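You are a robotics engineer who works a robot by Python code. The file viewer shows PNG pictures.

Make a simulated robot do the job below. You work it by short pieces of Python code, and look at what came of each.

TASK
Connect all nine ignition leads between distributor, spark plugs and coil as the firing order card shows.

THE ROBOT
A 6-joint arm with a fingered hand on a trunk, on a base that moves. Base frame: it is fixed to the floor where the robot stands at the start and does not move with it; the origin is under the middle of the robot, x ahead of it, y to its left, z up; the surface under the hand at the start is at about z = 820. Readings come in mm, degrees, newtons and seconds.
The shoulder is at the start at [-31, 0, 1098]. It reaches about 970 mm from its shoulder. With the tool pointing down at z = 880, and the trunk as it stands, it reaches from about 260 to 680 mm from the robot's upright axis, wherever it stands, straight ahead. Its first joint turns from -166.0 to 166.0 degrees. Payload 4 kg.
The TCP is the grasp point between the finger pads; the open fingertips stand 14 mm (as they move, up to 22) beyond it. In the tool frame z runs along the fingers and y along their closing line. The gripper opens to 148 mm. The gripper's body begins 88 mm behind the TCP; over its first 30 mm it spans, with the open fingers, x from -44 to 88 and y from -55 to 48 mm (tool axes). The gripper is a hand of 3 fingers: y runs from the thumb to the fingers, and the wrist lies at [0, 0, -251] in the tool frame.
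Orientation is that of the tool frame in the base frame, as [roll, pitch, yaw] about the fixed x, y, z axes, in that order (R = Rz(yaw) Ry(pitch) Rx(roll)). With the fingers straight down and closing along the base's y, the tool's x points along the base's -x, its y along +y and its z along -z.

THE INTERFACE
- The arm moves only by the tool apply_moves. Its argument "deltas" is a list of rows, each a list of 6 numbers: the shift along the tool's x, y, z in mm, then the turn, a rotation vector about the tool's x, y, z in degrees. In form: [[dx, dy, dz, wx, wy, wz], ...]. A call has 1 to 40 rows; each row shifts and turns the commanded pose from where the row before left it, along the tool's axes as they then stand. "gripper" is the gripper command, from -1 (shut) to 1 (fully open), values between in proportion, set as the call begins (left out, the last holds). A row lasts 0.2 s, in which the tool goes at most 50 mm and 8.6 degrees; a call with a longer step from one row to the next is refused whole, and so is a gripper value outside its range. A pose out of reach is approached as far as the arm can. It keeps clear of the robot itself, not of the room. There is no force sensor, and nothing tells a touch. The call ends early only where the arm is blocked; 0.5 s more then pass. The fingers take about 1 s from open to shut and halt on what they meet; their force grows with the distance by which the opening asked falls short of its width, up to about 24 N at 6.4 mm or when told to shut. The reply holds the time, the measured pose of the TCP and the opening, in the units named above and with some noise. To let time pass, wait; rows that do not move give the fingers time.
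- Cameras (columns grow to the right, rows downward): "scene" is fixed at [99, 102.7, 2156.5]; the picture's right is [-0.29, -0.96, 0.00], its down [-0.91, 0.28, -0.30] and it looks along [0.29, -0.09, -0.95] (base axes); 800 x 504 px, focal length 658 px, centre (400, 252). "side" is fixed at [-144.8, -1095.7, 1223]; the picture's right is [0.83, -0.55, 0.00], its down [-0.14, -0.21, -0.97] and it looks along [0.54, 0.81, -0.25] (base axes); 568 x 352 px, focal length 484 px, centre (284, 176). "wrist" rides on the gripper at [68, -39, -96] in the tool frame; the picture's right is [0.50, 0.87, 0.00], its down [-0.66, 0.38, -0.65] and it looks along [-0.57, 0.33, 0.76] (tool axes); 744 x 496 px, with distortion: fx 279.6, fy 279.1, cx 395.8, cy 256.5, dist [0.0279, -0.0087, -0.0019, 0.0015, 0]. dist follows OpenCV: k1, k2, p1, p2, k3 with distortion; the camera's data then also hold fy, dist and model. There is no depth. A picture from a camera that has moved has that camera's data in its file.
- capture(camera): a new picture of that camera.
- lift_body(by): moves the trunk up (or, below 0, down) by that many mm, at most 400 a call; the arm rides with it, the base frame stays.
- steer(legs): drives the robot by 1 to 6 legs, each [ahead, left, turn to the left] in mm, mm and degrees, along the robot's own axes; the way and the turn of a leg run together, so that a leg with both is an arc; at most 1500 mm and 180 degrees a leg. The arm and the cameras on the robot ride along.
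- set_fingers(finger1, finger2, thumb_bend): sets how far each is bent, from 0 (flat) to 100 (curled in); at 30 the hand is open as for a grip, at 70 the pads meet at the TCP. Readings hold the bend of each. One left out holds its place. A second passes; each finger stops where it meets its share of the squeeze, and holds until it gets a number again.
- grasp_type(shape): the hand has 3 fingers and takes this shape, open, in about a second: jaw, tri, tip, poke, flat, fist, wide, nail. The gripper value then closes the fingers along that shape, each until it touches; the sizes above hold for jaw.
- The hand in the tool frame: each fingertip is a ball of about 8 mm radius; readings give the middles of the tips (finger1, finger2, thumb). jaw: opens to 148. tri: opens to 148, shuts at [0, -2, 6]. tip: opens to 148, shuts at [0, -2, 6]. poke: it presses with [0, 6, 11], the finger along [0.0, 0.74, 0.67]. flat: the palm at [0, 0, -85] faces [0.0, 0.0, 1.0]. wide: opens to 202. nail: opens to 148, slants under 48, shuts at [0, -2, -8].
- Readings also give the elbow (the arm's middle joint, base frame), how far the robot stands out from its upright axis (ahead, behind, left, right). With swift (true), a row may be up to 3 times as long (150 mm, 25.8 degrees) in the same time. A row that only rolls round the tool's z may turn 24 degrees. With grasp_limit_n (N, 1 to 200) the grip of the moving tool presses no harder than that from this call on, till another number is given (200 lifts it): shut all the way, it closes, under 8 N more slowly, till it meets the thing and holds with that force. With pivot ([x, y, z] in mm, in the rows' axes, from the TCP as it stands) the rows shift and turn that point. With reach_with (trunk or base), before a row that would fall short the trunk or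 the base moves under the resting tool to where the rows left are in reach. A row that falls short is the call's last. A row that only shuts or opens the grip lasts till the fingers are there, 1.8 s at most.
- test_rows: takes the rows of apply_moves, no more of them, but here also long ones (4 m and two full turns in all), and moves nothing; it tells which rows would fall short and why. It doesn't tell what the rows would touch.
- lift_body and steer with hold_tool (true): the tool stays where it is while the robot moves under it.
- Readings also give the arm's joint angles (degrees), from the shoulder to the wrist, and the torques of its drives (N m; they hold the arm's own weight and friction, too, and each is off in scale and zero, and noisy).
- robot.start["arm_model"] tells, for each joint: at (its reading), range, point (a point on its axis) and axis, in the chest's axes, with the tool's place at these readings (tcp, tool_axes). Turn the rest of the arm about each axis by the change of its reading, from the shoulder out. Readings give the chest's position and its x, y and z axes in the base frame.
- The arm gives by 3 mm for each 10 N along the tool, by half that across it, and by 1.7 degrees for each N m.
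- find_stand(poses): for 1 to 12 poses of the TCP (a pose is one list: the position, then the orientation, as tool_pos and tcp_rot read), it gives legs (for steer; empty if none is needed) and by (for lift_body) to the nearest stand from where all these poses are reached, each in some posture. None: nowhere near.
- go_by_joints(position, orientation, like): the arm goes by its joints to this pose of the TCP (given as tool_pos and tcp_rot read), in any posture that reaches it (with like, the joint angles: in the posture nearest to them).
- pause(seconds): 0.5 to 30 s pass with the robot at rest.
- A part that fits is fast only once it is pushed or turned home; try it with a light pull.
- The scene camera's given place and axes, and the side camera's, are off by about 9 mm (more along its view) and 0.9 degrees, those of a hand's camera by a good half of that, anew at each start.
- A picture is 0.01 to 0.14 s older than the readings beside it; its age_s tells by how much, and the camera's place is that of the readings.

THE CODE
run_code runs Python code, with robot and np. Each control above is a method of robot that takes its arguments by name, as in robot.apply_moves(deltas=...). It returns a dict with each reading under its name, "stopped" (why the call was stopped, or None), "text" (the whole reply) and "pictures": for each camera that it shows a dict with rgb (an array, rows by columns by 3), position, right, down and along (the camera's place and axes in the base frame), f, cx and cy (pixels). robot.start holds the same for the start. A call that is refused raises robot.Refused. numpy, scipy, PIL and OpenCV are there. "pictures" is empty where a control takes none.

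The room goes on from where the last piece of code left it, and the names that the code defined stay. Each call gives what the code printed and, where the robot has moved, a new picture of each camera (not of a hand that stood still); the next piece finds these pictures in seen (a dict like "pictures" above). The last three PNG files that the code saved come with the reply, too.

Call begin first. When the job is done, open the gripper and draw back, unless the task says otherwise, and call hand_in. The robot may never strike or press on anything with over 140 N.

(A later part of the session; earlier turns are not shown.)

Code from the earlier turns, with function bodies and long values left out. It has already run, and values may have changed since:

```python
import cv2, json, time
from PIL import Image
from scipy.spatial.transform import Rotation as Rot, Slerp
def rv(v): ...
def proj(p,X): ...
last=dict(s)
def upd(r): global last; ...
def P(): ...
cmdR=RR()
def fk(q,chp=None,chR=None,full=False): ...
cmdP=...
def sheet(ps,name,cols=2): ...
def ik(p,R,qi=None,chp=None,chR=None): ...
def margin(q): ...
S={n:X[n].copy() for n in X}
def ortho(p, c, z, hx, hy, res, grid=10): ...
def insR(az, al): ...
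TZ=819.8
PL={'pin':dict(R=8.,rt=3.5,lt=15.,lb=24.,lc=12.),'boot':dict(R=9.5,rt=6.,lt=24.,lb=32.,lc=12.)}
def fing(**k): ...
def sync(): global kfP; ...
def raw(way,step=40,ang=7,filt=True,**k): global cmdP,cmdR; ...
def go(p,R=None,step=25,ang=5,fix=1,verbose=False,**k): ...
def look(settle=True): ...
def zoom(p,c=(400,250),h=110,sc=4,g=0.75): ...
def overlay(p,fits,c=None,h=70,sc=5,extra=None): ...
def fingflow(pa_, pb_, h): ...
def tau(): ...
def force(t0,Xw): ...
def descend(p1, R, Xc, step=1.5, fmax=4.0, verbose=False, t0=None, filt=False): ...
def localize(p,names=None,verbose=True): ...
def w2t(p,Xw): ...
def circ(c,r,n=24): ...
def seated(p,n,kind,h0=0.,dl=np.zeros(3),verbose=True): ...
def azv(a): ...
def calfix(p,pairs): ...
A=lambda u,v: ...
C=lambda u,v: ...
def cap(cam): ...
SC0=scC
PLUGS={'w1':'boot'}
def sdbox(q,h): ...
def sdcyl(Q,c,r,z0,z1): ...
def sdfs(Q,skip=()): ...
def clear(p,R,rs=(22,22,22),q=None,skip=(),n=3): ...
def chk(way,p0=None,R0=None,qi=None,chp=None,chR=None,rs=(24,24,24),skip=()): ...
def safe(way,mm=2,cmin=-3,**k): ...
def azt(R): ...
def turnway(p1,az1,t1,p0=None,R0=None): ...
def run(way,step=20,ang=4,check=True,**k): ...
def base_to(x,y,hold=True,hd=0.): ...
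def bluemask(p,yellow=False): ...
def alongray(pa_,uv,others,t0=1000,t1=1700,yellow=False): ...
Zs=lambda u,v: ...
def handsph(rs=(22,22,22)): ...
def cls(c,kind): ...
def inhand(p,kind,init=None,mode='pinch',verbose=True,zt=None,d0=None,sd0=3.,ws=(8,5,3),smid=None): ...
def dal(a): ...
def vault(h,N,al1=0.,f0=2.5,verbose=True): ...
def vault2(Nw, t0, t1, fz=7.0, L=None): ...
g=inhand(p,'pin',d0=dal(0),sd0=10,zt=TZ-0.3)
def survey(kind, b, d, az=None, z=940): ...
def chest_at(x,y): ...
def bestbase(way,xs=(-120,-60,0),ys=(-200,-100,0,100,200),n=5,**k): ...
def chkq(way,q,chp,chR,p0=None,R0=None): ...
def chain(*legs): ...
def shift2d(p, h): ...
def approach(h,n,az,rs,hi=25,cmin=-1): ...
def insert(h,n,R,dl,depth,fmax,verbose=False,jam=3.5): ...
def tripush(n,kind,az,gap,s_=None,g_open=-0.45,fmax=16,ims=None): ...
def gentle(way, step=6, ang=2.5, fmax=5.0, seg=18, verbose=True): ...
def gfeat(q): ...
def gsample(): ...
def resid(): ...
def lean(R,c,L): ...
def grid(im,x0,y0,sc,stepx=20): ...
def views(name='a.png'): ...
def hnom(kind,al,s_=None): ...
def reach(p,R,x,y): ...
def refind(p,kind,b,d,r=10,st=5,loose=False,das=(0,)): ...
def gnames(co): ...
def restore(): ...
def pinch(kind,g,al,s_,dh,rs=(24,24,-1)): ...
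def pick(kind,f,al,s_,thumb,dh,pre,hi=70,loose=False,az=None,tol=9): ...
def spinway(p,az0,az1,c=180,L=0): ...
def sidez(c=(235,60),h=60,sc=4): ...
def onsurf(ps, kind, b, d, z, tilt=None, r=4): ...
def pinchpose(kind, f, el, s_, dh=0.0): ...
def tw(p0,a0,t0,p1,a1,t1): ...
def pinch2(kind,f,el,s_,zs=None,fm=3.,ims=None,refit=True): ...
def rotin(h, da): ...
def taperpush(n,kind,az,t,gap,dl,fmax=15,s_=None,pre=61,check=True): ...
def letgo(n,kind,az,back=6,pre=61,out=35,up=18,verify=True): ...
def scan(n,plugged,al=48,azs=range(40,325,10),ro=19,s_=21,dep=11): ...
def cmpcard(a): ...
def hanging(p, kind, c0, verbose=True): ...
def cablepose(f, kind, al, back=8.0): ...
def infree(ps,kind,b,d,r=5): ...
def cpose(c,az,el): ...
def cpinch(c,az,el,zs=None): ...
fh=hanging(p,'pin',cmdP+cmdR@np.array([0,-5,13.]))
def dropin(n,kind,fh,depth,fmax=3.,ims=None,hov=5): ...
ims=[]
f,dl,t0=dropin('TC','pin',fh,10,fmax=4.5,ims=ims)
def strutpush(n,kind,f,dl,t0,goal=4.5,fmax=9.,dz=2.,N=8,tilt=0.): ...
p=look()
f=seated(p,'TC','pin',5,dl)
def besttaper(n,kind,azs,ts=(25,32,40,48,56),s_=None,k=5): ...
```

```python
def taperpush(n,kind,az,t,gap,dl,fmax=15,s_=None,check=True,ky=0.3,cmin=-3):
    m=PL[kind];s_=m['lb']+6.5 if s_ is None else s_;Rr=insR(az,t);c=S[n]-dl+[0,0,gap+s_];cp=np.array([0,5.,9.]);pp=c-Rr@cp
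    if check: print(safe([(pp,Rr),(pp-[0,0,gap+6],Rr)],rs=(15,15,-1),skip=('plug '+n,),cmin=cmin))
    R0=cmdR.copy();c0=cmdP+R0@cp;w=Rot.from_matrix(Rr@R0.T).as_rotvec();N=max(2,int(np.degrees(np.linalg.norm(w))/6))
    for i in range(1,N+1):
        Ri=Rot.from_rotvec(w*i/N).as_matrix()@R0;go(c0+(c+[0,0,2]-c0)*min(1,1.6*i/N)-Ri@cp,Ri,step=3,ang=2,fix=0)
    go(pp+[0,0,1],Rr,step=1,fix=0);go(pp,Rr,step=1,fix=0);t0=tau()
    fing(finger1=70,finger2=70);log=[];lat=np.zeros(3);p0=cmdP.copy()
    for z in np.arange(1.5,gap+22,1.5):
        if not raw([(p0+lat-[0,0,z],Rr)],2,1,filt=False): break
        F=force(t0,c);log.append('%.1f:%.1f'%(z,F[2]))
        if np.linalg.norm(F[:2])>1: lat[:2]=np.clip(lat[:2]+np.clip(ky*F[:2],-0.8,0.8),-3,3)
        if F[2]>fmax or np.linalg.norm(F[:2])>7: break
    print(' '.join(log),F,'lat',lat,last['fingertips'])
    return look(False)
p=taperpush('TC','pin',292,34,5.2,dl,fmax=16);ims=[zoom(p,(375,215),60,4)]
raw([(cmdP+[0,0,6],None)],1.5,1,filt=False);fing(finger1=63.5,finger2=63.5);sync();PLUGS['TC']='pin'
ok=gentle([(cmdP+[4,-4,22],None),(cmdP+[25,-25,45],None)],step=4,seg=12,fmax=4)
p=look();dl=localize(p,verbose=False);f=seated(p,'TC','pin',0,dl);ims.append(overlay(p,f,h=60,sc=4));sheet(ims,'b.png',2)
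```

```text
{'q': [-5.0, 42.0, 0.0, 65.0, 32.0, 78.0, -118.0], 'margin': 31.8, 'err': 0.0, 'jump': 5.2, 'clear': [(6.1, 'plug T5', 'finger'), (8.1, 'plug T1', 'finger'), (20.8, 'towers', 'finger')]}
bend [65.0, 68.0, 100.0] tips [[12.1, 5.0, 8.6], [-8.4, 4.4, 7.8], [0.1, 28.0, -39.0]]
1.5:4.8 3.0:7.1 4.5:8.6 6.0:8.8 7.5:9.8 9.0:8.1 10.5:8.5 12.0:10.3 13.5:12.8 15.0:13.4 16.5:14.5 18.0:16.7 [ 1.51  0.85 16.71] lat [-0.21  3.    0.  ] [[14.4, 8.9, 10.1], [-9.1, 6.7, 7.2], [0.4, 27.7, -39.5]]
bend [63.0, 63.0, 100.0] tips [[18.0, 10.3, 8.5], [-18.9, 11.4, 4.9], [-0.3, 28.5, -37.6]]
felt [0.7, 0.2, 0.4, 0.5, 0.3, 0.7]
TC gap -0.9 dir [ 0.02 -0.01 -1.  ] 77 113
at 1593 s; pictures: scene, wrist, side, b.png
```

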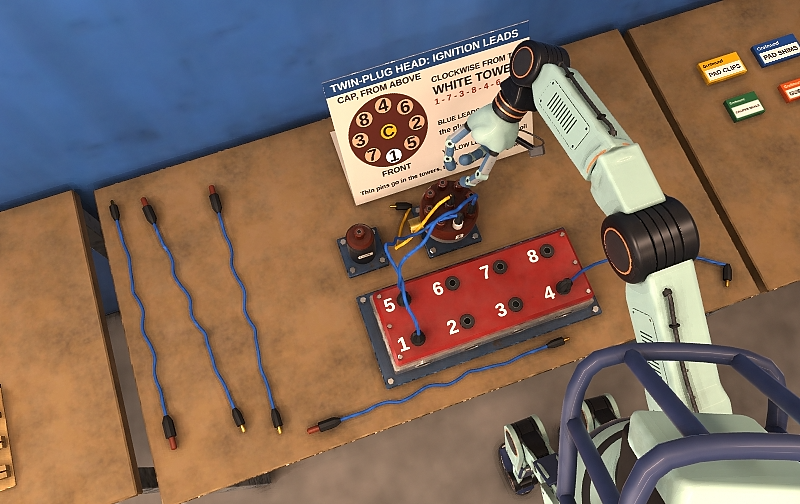

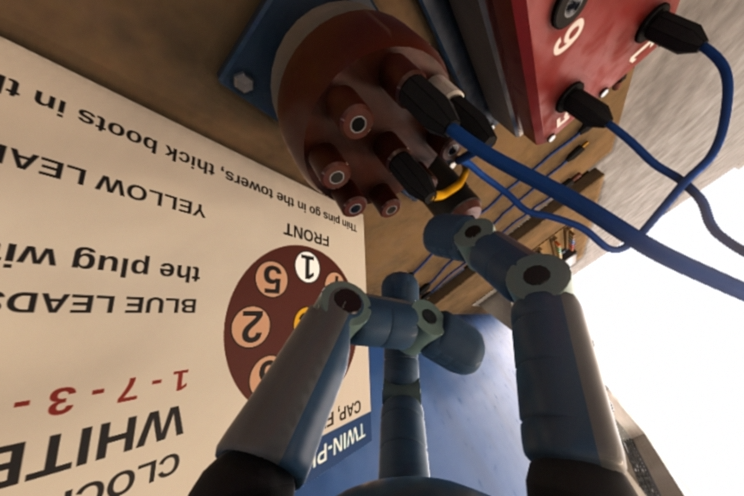

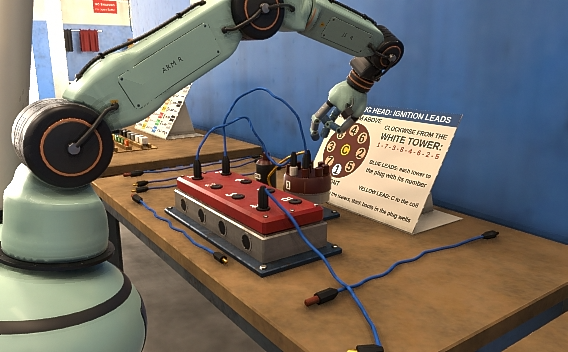

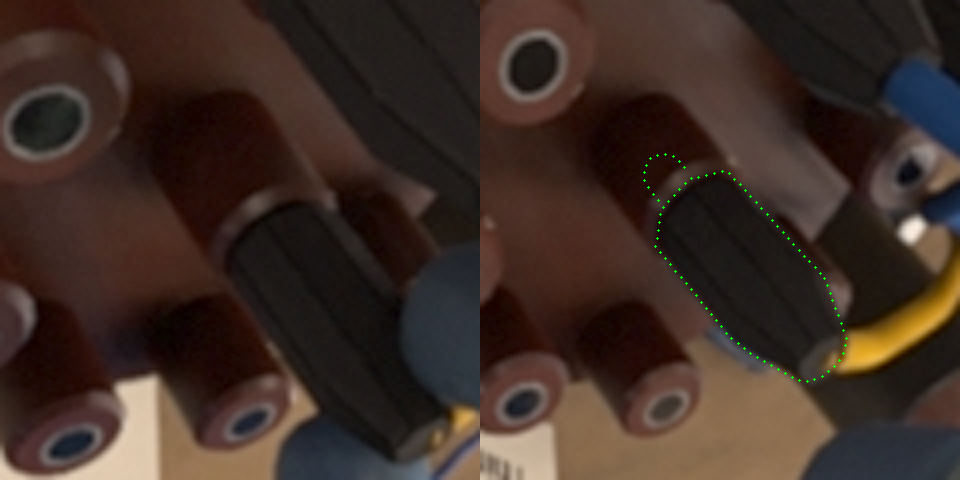

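```python
way=chain(([600,-190,1120],270,0),);print(safe(way,rs=(20,20,-1)));assert gentle(way,step=10,ang=5,seg=40,fmax=4)
base_to(0,-100)
way=chain(([610,-100,1130],180,0),([605,-40,1090],100,0),([600,-40,1020],95,0));print(safe(way,rs=(20,20,-1)));assert gentle(way,step=14,ang=8,seg=60,fmax=4)
p=look();pA=p;a,b=views();Image.fromarray(ortho(p,(590,-30),828,80,80,0.25,20)).save('b.png')
```

```text
{'q': [-14.0, 39.0, 0.0, 40.0, -2.0, 92.0, -76.0], 'margin': 23.1, 'err': 0.0, 'jump': 7.0, 'clear': [(40.2, 'plug TC', 'finger'), (46.6, 'plug T5', 'finger'), (61.1, 'plug T1', 'finger')]}
felt [0.5, 0.6, 0.8, 0.3, 0.4, 0.7]
base [0.9, -96.4, 0.3] None []
{'q': [-5.0, 36.0, 0.0, 62.0, -1.0, 73.0, 91.0], 'margin': 22.8, 'err': 0.0, 'jump': 8.2, 'clear': [(66.6, 'towers', 'finger'), (71.1, 'plug TC', 'finger'), (76.6, 'cap', 'finger')]}
felt [0.5, 0.3, 0.5, 0.6, 0.3, 0.4, 0.4, 0.2, 0.6, 0.4, 0.4, 0.6, 0.5, 0.5, 0.4, 0.4, 0.4, 0.7, 0.4, 0.6, 0.4, 0.3, 0.5]
at 1621 s; pictures: scene, wrist, side, a.png, b.png
```

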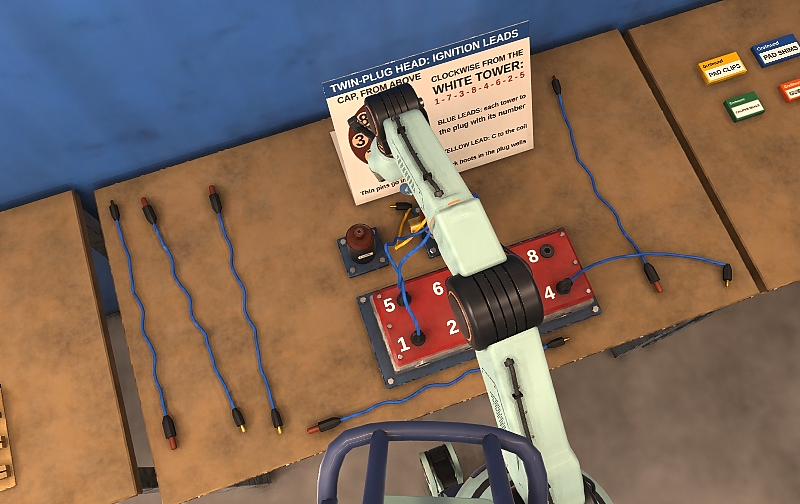

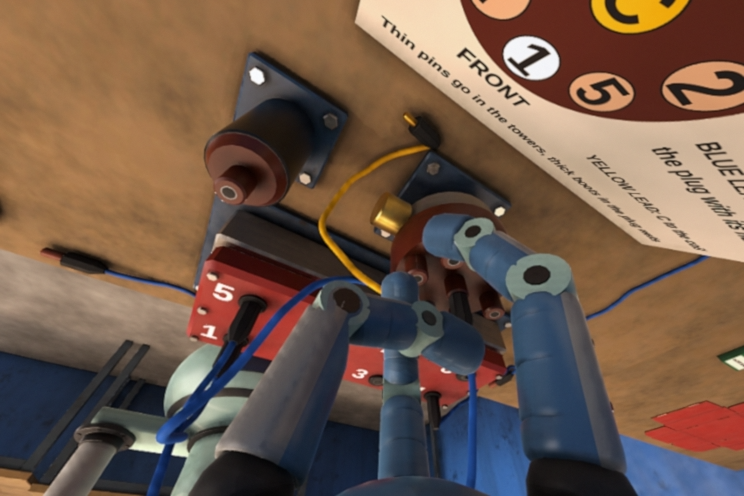

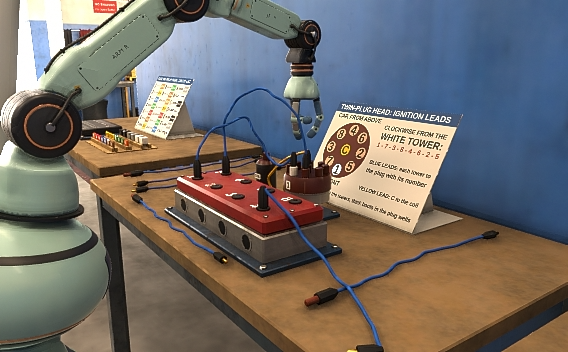

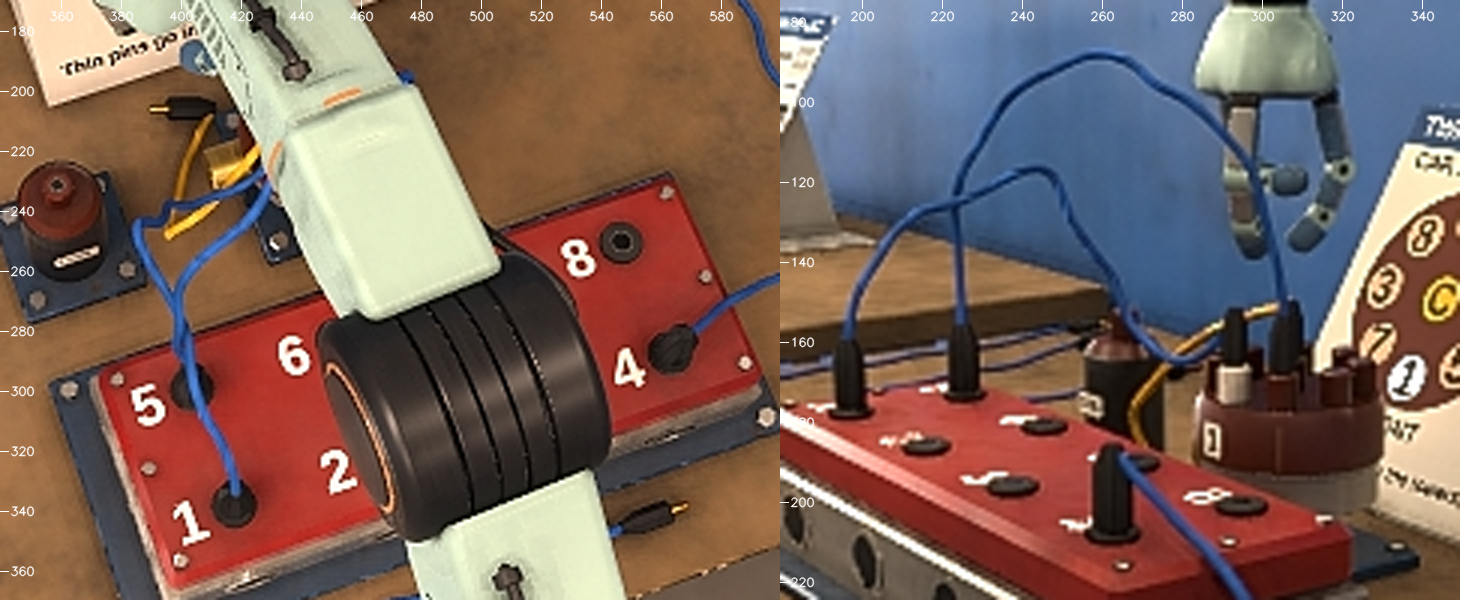

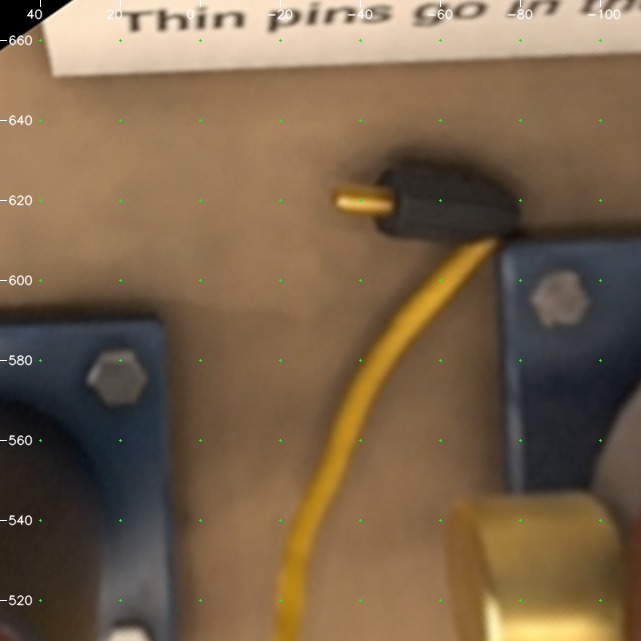

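```python
fL=onsurf(p,'pin',[620,-46,830],[0.1,0.97,0.2],TZ,None,r=3);sheet([overlay(p,fL,h=45,sc=6)],'b.png',1)
out=[]
for rev in (0,1):
  for s_ in (10,16):
    c=fL['b']-fL['d']*s_;a0=np.degrees(np.arctan2(fL['d'][1],fL['d'][0]))
    for t in range(-45,46,10):
        for ro in (-20,-10,0,10,20):
            Rr=rv(azv(a0)*ro)@insR(a0+180*rev,t);pp=c-Rr@np.array([0,6,9.])+[0,0,abs(ro)*0.3]
            cl=min(clear(pp+[0,0,z],Rr,(21,21,-1),None,('table',),1)[0] for z in (0,20,50))
            out.append((cl[0],rev,s_,t,ro,cl[1:]))
for rev in (0,1): print(sorted([o for o in out if o[1]==rev],reverse=True)[:7])
print(sorted([o for o in out if o[1]==0 and o[3]<=-5],reverse=True)[:5])
```

```text
fit [621.33 -44.9  834.17] [0.16 0.94 0.28] az 80.2 tilt 16.5 roll -11 64 90 0.24
[(10.7, 0, 10, 15, -20, ('coil', 'palm')), (7.7, 0, 16, 15, -20, ('cap', 'finger')), (7.7, 0, 10, 5, -20, ('cap', 'finger')), (7.4, 0, 10, 5, -10, ('cap', 'finger')), (2.0, 0, 16, 5, -20, ('cap', 'finger')), (1.6, 0, 16, 5, -10, ('cap', 'finger')), (0.9, 0, 16, 25, -20, ('coil', 'palm'))]
[(7.3, 1, 10, -15, -20, ('cap', 'finger')), (6.8, 1, 16, -25, -10, ('card', 'finger')), (6.6, 1, 10, -25, -10, ('card', 'finger')), (3.3, 1, 16, -35, -10, ('card', 'finger')), (3.1, 1, 10, -35, -10, ('card', 'finger')), (1.8, 1, 16, -15, -20, ('cap', 'finger')), (1.6, 1, 10, -15, -10, ('cap', 'cam'))]
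[(-7.3, 0, 10, -5, 0, ('card', 'cam')), (-9.3, 0, 16, -5, 0, ('cap', 'finger')), (-9.4, 0, 10, -5, -10, ('cap', 'finger')), (-11.3, 0, 10, -5, -20, ('cap', 'finger')), (-15.1, 0, 16, -5, -10, ('cap', 'finger'))]
at 1621 s; pictures: b.png
```

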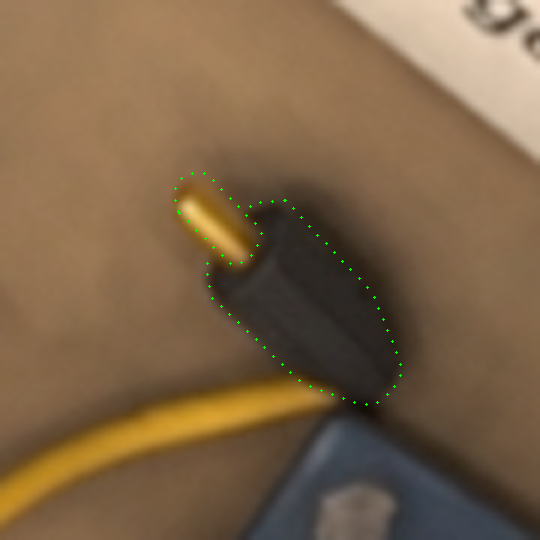

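```python
a0=81.;Rr=rv(azv(a0)*-13)@insR(a0,8);cp=np.array([0,6,9.]);c=fL['b']-fL['d']*11;pp=c-Rr@cp
fing(finger1=62.3,finger2=62.3)
way=[(pp+[0,0,120],Rr),(pp+[0,0,25],Rr)];print(safe(way+[(pp,Rr)],rs=(20,20,-1)))
assert gentle(way,step=8,ang=3,seg=25,fmax=4);go(pp+[0,0,18],Rr,step=2,fix=1);p=look()
g=onsurf(p,'pin',fL['b'],fL['d'],TZ,16,r=2);ims=[overlay(p,g,h=60,sc=4)];assert g['n']>50 and np.linalg.norm(g['b']-fL['b'])<4
c=g['b']-g['d']*11;pp=c-Rr@cp;go(pp+[0,0,9],Rr,step=2,fix=0);print(descend(pp,Rr,c,step=1.5,fmax=3),cmdP[2]-pp[2]);fing(finger1=70,finger2=70)
assert gentle([(cmdP+[0,10,40],None),(cmdP+[0,30,130],None)],step=6,seg=25,fmax=4)
p=look();print(p['tips']);ims.append(zoom(p,(400,250),60,4));sheet(ims,'b.png',2)
```

```text
bend [62.0, 62.0, 100.0] tips [[19.5, 11.3, 5.2], [-19.2, 10.6, 5.6], [-0.9, 27.8, -37.9]]
{'q': [-8.0, 45.0, 0.0, 78.0, -20.0, 39.0, 123.0], 'margin': 48.6, 'err': 0.0, 'jump': 10.7, 'clear': [(2.8, 'table', 'finger'), (8.6, 'cap', 'finger'), (12.0, 'card', 'cam')]}
felt [0.8, 0.4, 0.6, 0.6, 0.5, 0.7, 9.7]
Traceback (most recent call last):
  File "code166", line 4, in <module>
    assert gentle(way,step=8,ang=3,seg=25,fmax=4);go(pp+[0,0,18],Rr,step=2,fix=1);p=look()
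           ~~~~~~^^^^^^^^^^^^^^^^^^^^^^^^^^^^^^^^
AssertionError
at 1629 s; pictures: scene, wrist, side
```

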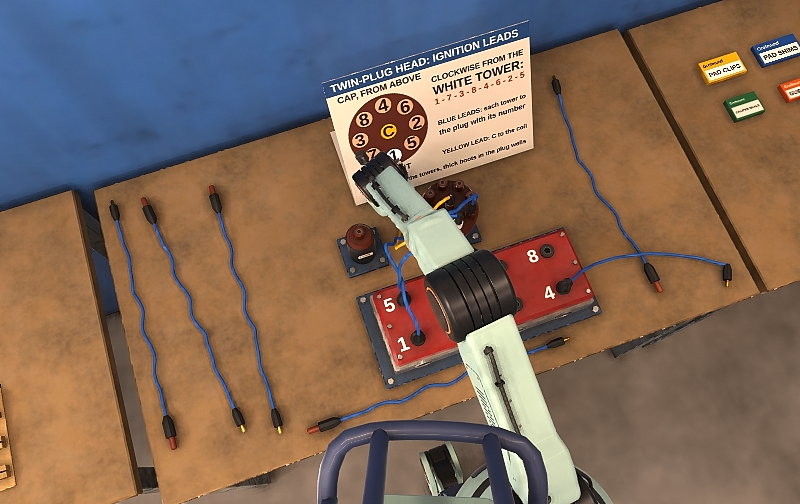

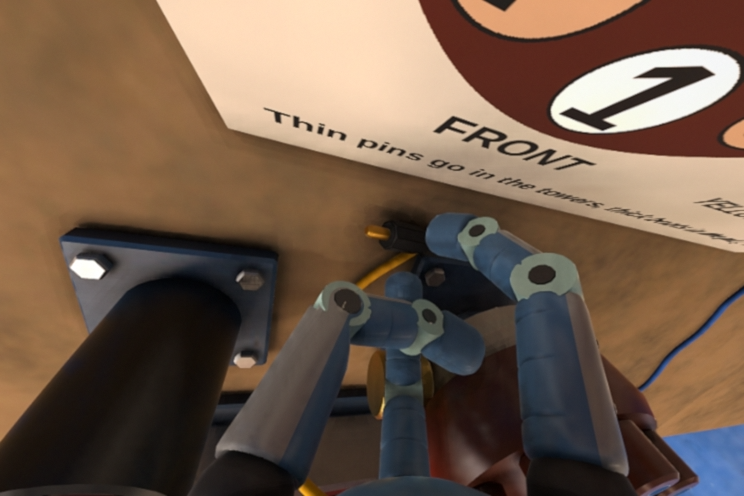

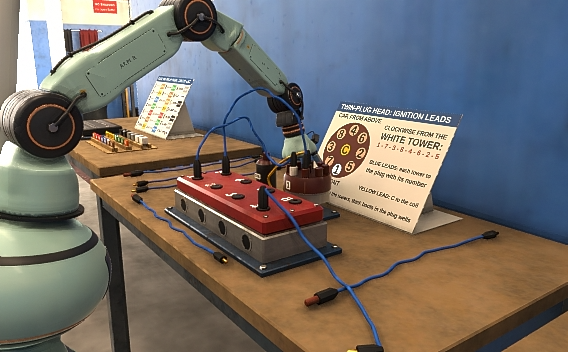

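```python
t1=tau();q1=np.array(last['joint angles']);pT=cmdP.copy();RT=cmdR.copy();print(pT,P(),clear(pT,RT,(20,20,-1),q1,n=6))
raw([(cmdP+[0,0,6],None)],2,1,filt=False);print(resid());t2=tau()
raw([(cmdP+[0,0,14],None)],3,1);print(resid());t3=tau();print(t1,t2,t3)
def wrench(dt,q):
    pp_,Rt,o,a=fk(q,full=True);return a,o
pp_,Rt,o_,a_=fk(q1,full=True)
for nm,Xt in dict(cam=[80,-48,-106],f2base=[-33,19,-95],f1base=[33,19,-95],thumbbase=[0,-38,-95],f2kn=[-45,26,-42],f1kn=[45,26,-42]).items():
    Xw=pT+RT@np.array(Xt,float);J=np.cross(a_,(Xw-o_)/1000.);w=1/np.array([.3,.3,.2,.04,.04,.04]);x,res,_,_=np.linalg.lstsq(J*w[:,None],(t1-t3)*w,rcond=None);print(nm,Xw.round(),-x.round(1),res.round(1))
print('card shift',cmpcard(cap('scene')))
```

```text
[620.69 -45.93 865.32] [620.4 -45.9 865.4] [(10.3, 'cap', 'finger'), (23.7, 'card', 'cam'), (26.8, 'towers', 'finger'), (29.2, 'table', 'finger'), (33.9, 'coil', 'finger'), (67.8, 'plug TC', 'finger')]
2.1303505542655707
0.46497225796268127
[ -1.28 -14.74  -1.97   0.69   1.27   0.14] [  0.25 -17.62  -3.65  -0.08   0.25  -0.04] [ -0.04 -17.87  -4.64   0.02  -0.09  -0.09]
cam [685.   7. 979.] [7.8 1.7 2.3] [376.]
f2base [567. -44. 952.] [ 9.4 -1.4  1.4] [31.7]
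f1base [630. -53. 967.] [ 9.4 -1.1  1.7] [32.7]
thumbbase [609.   7. 952.] [ 9.  -2.4  1.6] [337.3]
f2kn [564. -58. 899.] [ 7.2 -1.   1.7] [16.7]
f1kn [651. -71. 919.] [ 7.1 -1.   1.8] [16.4]
card shift [[-0.06, -0.03], [0.01, 0.04]]
at 1631 s; pictures: scene, wrist, side
```

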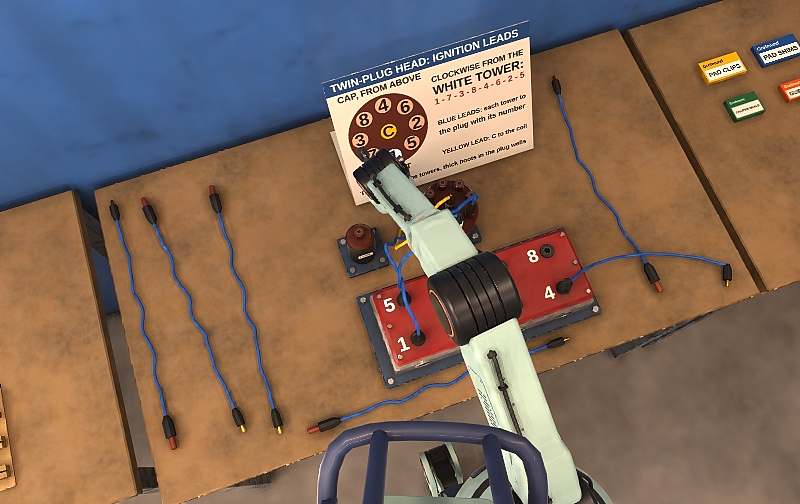

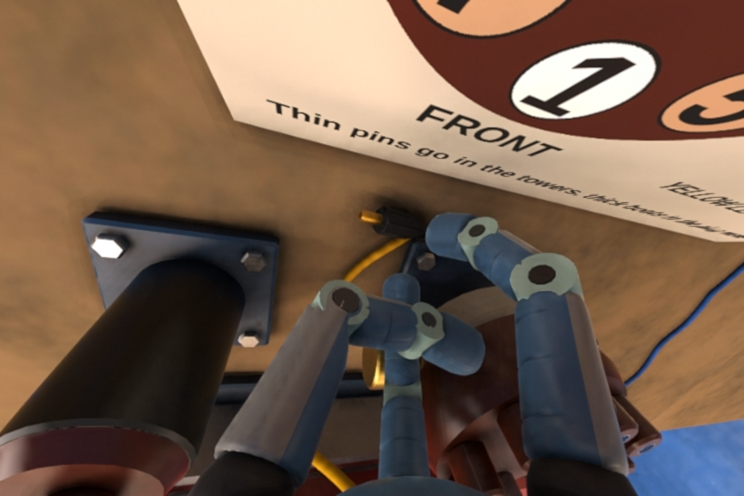

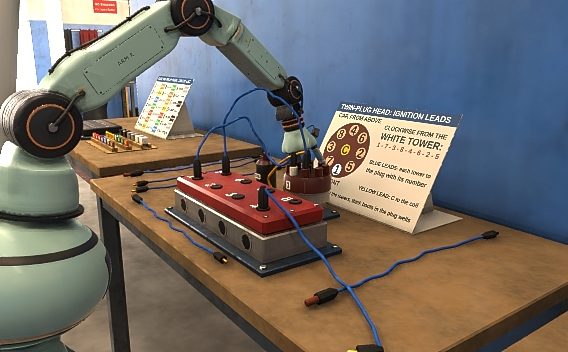

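```python
pB=look();sA=SC0
Image.fromarray(np.hstack([zoom(pA,(392,213),35,7),zoom(sA,(415,225),20,12)[:480,:480].repeat(1,0) if False else cv2.resize(zoom(sA,(415,225),20,12),(490,490)),zoom(p,(400,385),49,5)])).save('b.png')
sdfs0=sdfs
CAN=dict(x=549,z=888,r=18,y0=-100,y1=-52)
def sdfs(Q,skip=()):
    o=sdfs0(Q,skip);dr=np.hypot(Q[:,0]-CAN['x'],Q[:,2]-CAN['z'])-CAN['r'];dy=np.maximum(CAN['y0']-Q[:,1],Q[:,1]-CAN['y1'])
    o['can']=np.hypot(np.maximum(dr,0),np.maximum(dy,0))+np.minimum(np.maximum(dr,dy),0);return o
print(clear(pT,RT,(20,20,-1),q1,n=2))
th=np.linspace(0,6.28,24);ring=np.array([[CAN['x']+CAN['r']*np.cos(a_),CAN['y1'],CAN['z']+CAN['r']*np.sin(a_)] for a_ in th])
ims=[overlay(pA,[],c=(392,213),h=40,sc=6,extra=ring),overlay(p,[],c=(400,385),h=60,sc=4,extra=ring)]
im=cv2.resize(SC0['rgb'][205:245,395:435],None,fx=12,fy=12,interpolation=cv2.INTER_CUBIC)
for u in proj(SC0,ring): cv2.circle(im,(int((u[0]-395+.5)*12),int((u[1]-205+.5)*12)),2,(255,0,255),-1)
sheet(ims+[im],'b.png',3)
```

```text
[(-7.6, 'can', 'finger'), (10.3, 'cap', 'finger')]
at 1632 s; pictures: scene, wrist, side, b.png
```

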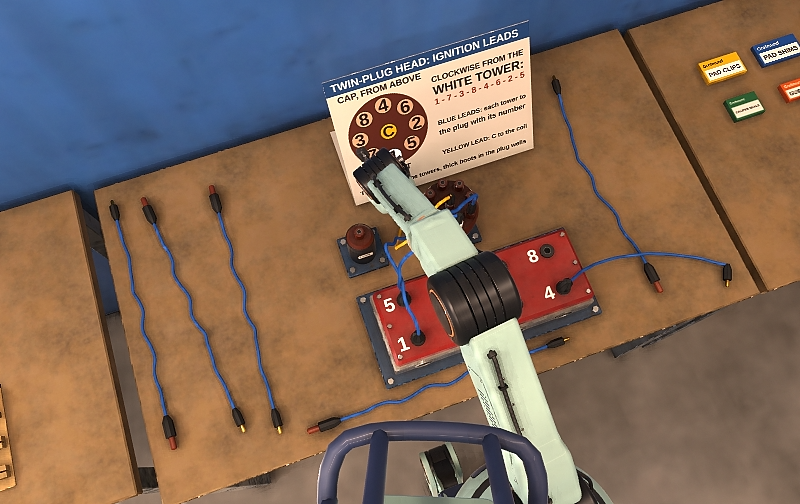

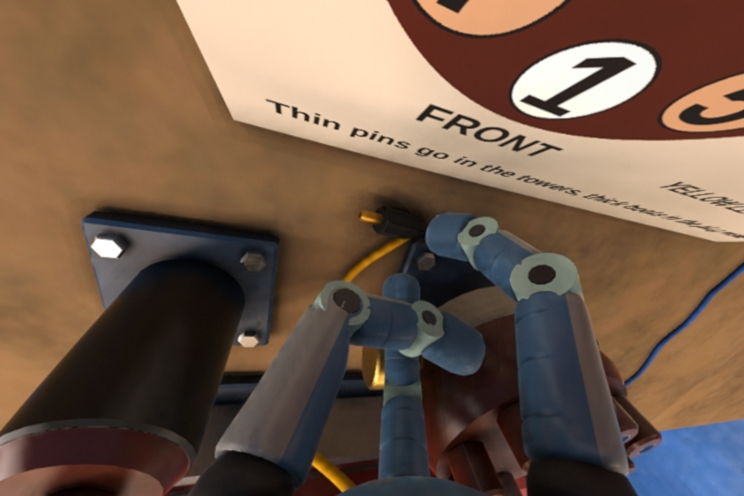

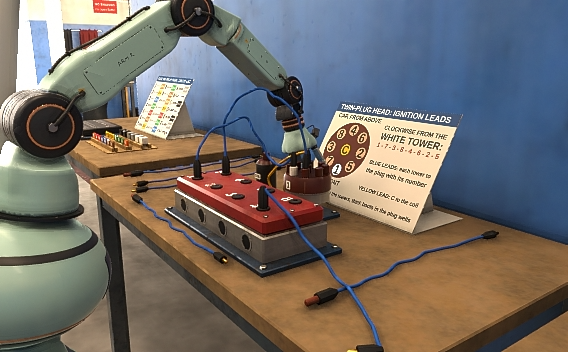

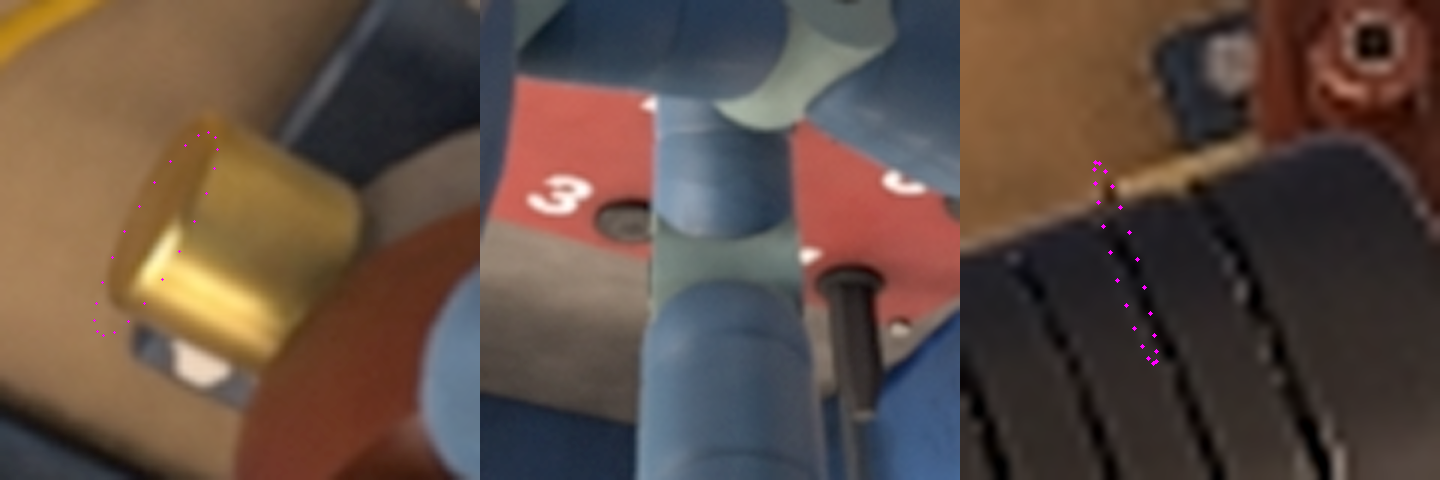

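```python
CAN.update(r=17,x=550)
g=onsurf([pB,pA],'pin',fL['b'],fL['d'],TZ,16,r=2);fL=g;a0=np.degrees(np.arctan2(g['d'][1],g['d'][0]));out=[]
for rev in (0,1):
  for s_ in (6,10):
    c=fL['b']-fL['d']*s_
    for yw in (-15,0,15):
     for t in range(-35,36,7):
        for ro in (-14,-9,-4,1,6):
            Rr=rv(azv(a0)*ro)@insR(a0+yw+180*rev,t);pp=c-Rr@np.array([0,6,9.])
            cl=min(clear(pp+[0,0,z],Rr,(19,19,-1),None,('table',),1)[0] for z in (0,15,30,50))
            out.append((cl[0],rev,s_,yw,t,ro,cl[1:]))
for rev in (0,1):
    for o in sorted([o for o in out if o[1]==rev],reverse=True)[:5]: print(o)
```

```text
fit [621.26 -44.59 834.77] [0.18 0.94 0.3 ] az 79.3 tilt 17.7 roll 4 144 216 0.28
(2.5, 0, 6, 15, 35, 1, ('card', 'cam'))
(2.0, 0, 6, 15, 35, -4, ('coil', 'palm'))
(1.8, 0, 6, -15, 7, -14, ('can', 'finger'))
(1.3, 0, 6, 15, 35, 6, ('card', 'cam'))
(0.4, 0, 10, 15, 35, -4, ('card', 'cam'))
(11.0, 1, 6, -15, -14, -14, ('card', 'finger'))
(8.9, 1, 10, -15, -21, -14, ('card', 'finger'))
(8.8, 1, 6, -15, -21, -14, ('card', 'finger'))
(8.1, 1, 10, -15, -14, -9, ('card', 'finger'))
(8.0, 1, 6, -15, -14, -9, ('card', 'finger'))
at 1632 s; pictures: none, as the robot has not moved
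```

```python
Rr=rv(azv(a0)*-13)@insR(a0-15+180,-16);cp=np.array([0,6,9.]);c=fL['b']-fL['d']*8;pp=c-Rr@cp
assert gentle([(cmdP+[0,0,80],None)],step=8,seg=27,fmax=4)
fing(finger1=63,finger2=63)
way=chain(([620,-35,1090],81,0),([620,-35,1090],244,0),(pp+[0,0,150],Rr));print(safe(way+[(pp,Rr)],rs=(19,19,-1)))
run(way,step=15,ang=8,rs=(19,19,-1))
assert gentle([(pp+[0,0,60],Rr)],step=8,seg=20,fmax=3.5);assert gentle([(pp+[0,0,20],Rr)],step=4,seg=8,fmax=3.5)
go(pp+[0,0,18],Rr,step=2,fix=1);p=look()
g=onsurf(p,'pin',fL['b'],fL['d'],TZ,17,r=2);sheet([overlay(p,g,h=60,sc=4)],'b.png',1)
```

```text
felt [0.4, 0.5, 0.4]
bend [63.0, 63.0, 100.0] tips [[19.0, 9.8, 6.6], [-18.2, 11.3, 5.2], [-0.1, 28.4, -38.0]]
{'q': [-10.0, 49.0, 0.0, 70.0, -24.0, 52.0, -37.0], 'margin': 27.2, 'err': 0.0, 'jump': 7.9, 'clear': [(3.1, 'table', 'finger'), (9.9, 'card', 'finger'), (13.8, 'cap', 'finger')]}
felt [0.3, 0.4, 0.5, 0.8, 0.3]
felt [0.2, 0.4, 0.7, 0.3, 0.6, 0.2]
fit [621.19 -45.54 834.47] [0.13 0.94 0.3 ] az 82.1 tilt 17.7 roll 1 67 157 0.14
at 1659 s; pictures: scene, wrist, side, b.png
```

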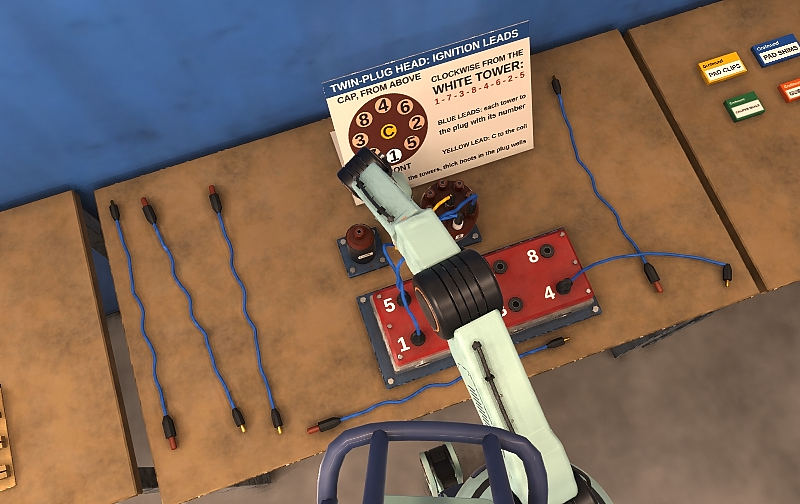

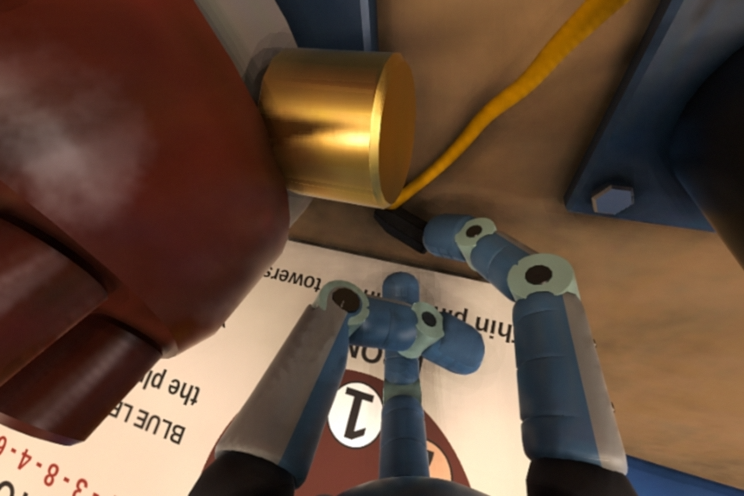

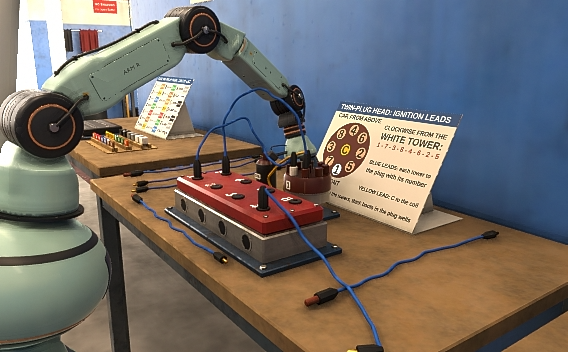

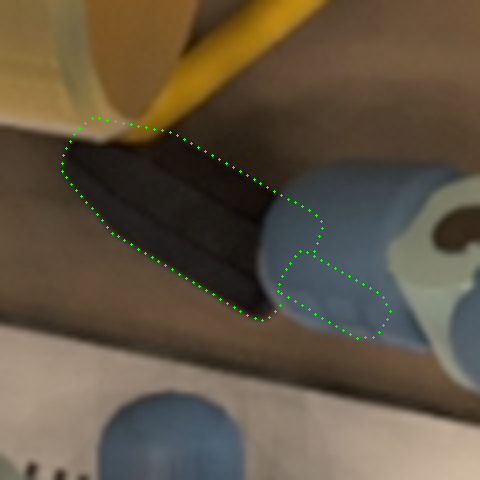

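```python
c=g['b']-g['d']*9;pp=c-Rr@cp;go(pp+[0,0,11],Rr,step=2,fix=0);print(descend(pp,Rr,c,step=1.5,fmax=3),cmdP[2]-pp[2]);fing(finger1=70,finger2=70)
assert gentle([(cmdP+[0,5,30],None),(cmdP+[0,12,95],None)],step=5,seg=12,fmax=3.5)
p=look();print(p['tips']);ims=[zoom(p,(400,250),60,4)]
Rl=insR(262,-5);pl=np.array([640,125,TZ+8.5])-Rl@cp
way=[(pl+[-5,-20,95],Rl),(pl+[0,0,20],Rl)];print(safe(way+[(pl,Rl)],rs=(19,19,-1)))
ok=gentle(way,step=8,ang=3,seg=25,fmax=3);p=look();ims.append(zoom(p,(400,250),60,4));sheet(ims,'b.png',2)
```

```text
(True, array([-0.47,  0.31,  0.3 ])) 0.0
bend [64.0, 64.0, 100.0] tips [[14.6, 7.2, 10.6], [-15.2, 6.7, 10.0], [-0.2, 27.1, -38.4]]
felt [0.8, 0.6, 0.7, 0.9, 0.9, 1.0, 0.9, 0.8, 0.5]
[[ 13.8   7.7  10. ]
 [-14.    3.9  10.5]
 [  0.5  28.4 -39. ]]
Traceback (most recent call last):
  File "code171", line 5, in <module>
    way=[(pl+[-5,-20,95],Rl),(pl+[0,0,20],Rl)];print(safe(way+[(pl,Rl)],rs=(19,19,-1)))
                                                     ~~~~^^^^^^^^^^^^^^^^^^^^^^^^^^^^^
  File "code54", line 53, in safe
    if c['margin']<mm or c['err']>1 or c['jump']>35 or c['clear'][0][0]<cmin: raise RuntimeError('unsafe '+str(c))
                                                                              ^^^^^^^^^^^^^^^^^^^^^^^^^^^^^^^^^^^^
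RuntimeError: unsafe {'q': [-19.0, 67.0, 0.0, 31.0, -8.0, 75.0, -60.0], 'margin': 29.4, 'err': 0.0, 'jump': 7.2, 'clear': [(-5.4, 'coil', 'cam'), (3.2, 'table', 'finger'), (43.4, 'card', 'finger')]}
at 1676 s; pictures: scene, wrist, side
```

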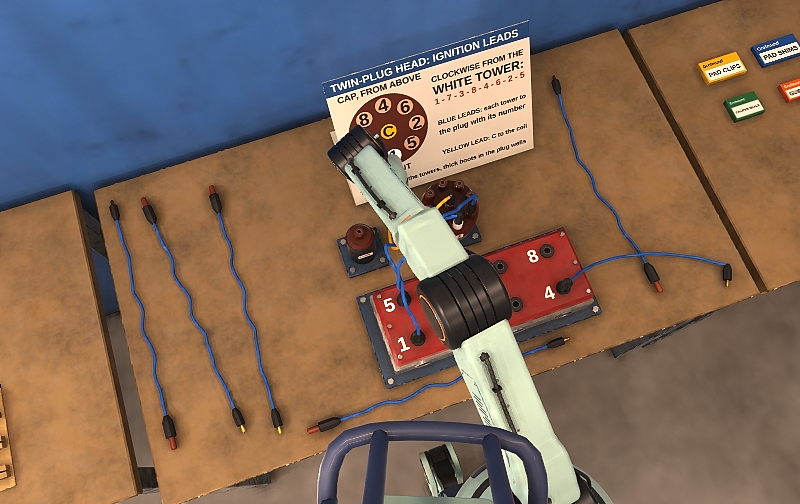

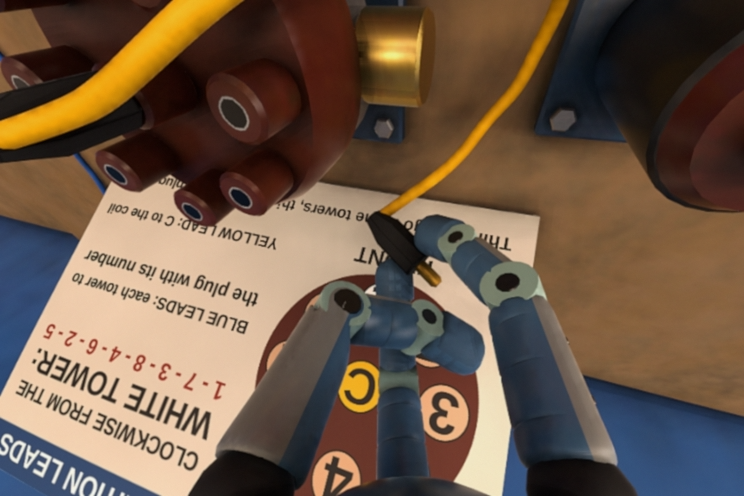

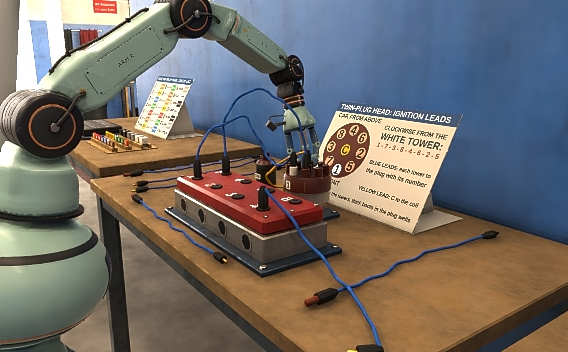

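```python
Rl=insR(252,-28);pl=np.array([640,122,TZ+9.])-Rl@cp
way=[(pl+[-8,-70,110],Rl),(pl+[-3,-10,70],Rl),(pl+[0,0,18],Rl)];print(safe(way+[(pl,Rl)],rs=(19,19,-1)))
ok=gentle(way,step=8,ang=3,seg=20,fmax=3);p=look();print(p['tips']);sheet([zoom(p,(400,250),60,4)],'b.png',1)
```

```text
Traceback (most recent call last):
  File "code172", line 2, in <module>
    way=[(pl+[-8,-70,110],Rl),(pl+[-3,-10,70],Rl),(pl+[0,0,18],Rl)];print(safe(way+[(pl,Rl)],rs=(19,19,-1)))
                                                                          ~~~~^^^^^^^^^^^^^^^^^^^^^^^^^^^^^
  File "code54", line 53, in safe
    if c['margin']<mm or c['err']>1 or c['jump']>35 or c['clear'][0][0]<cmin: raise RuntimeError('unsafe '+str(c))
                                                                              ^^^^^^^^^^^^^^^^^^^^^^^^^^^^^^^^^^^^
RuntimeError: unsafe {'q': [-25.0, 74.0, 0.0, 22.0, -23.0, 93.0, -44.0], 'margin': 14.4, 'err': 47.6, 'jump': 23.0, 'clear': [(2.0, 'table', 'finger'), (25.0, 'coil', 'finger'), (40.6, 'card', 'finger')]}
at 1676 s; pictures: none, as the robot has not moved
```

```python
base_to(0,70)
print(safe(way+[(pl,Rl)],rs=(19,19,-1)))
ok=gentle(way,step=8,ang=3,seg=20,fmax=3);p=look();print(p['tips']);sheet([zoom(p,(400,250),60,4)],'b.png',1)
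```

```text
base [1.7, 70.6, 0.3] None []
Traceback (most recent call last):
  File "code173", line 2, in <module>
    print(safe(way+[(pl,Rl)],rs=(19,19,-1)))
          ~~~~^^^^^^^^^^^^^^^^^^^^^^^^^^^^^
  File "code54", line 53, in safe
    if c['margin']<mm or c['err']>1 or c['jump']>35 or c['clear'][0][0]<cmin: raise RuntimeError('unsafe '+str(c))
                                                                              ^^^^^^^^^^^^^^^^^^^^^^^^^^^^^^^^^^^^
RuntimeError: unsafe {'q': [-13.0, 80.0, 0.0, 9.0, -26.0, 97.0, -59.0], 'margin': 7.0, 'err': 1.6, 'jump': 12.6, 'clear': [(2.0, 'table', 'finger'), (25.1, 'coil', 'finger'), (40.8, 'card', 'finger')]}
at 1680 s; pictures: scene, wrist, side
```

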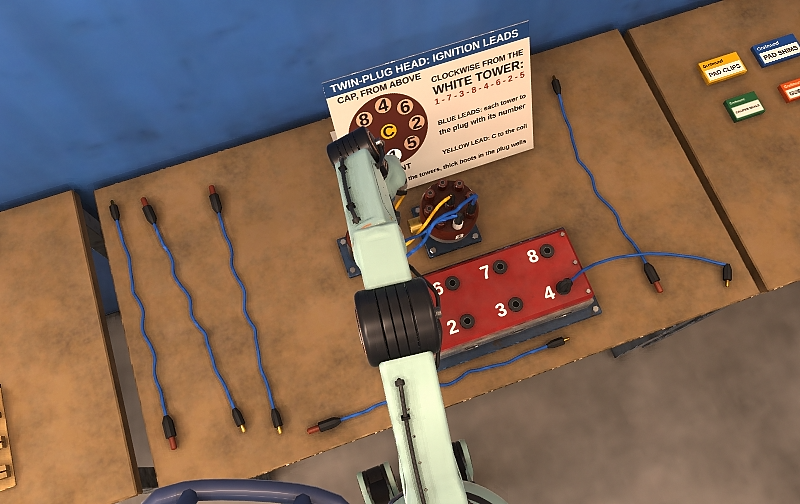

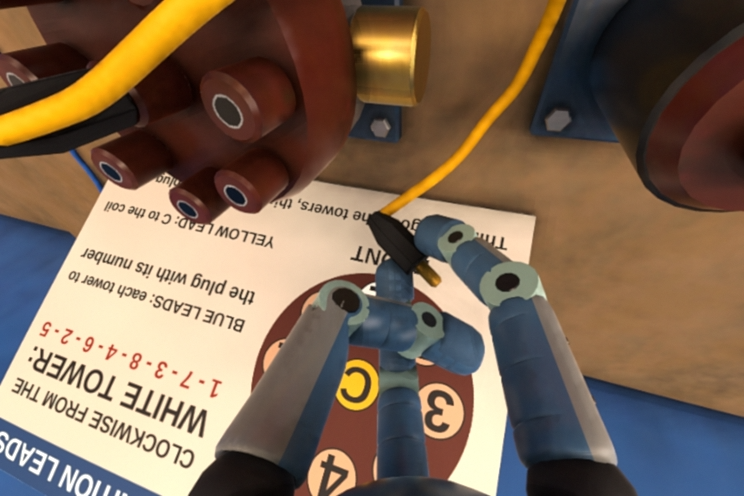

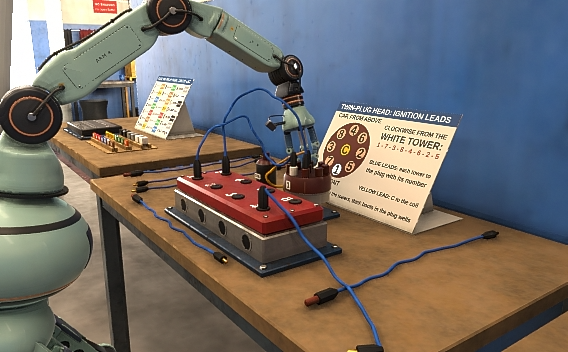

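```python
Rl=rv(azv(81)*-10)@insR(254,-25);pl=np.array([636,122,TZ+9.5])-Rl@cp
way=[(pl+[-8,-70,110],Rl),(pl+[-3,-10,70],Rl),(pl+[0,0,18],Rl)];print(safe(way+[(pl,Rl)],rs=(19,19,-1)))
ok=gentle(way,step=8,ang=3,seg=20,fmax=3);p=look();print(p['tips']);sheet([zoom(p,(400,250),60,4)],'b.png',1)
```

```text
{'q': [-13.0, 58.0, 0.0, 55.0, -30.0, 66.0, -44.0], 'margin': 45.2, 'err': 0.0, 'jump': 3.8, 'clear': [(-0.0, 'table', 'finger'), (20.7, 'coil', 'finger'), (50.3, 'card', 'finger')]}
felt [0.6, 0.6, 0.6, 0.8, 0.4, 0.1, 0.1, 0.4, 0.3, 0.1, 0.0, 0.4]
[[ 13.8   7.7  10. ]
 [-14.    3.9  10.5]
 [  0.   27.8 -38.6]]
at 1693 s; pictures: scene, wrist, side, b.png
```

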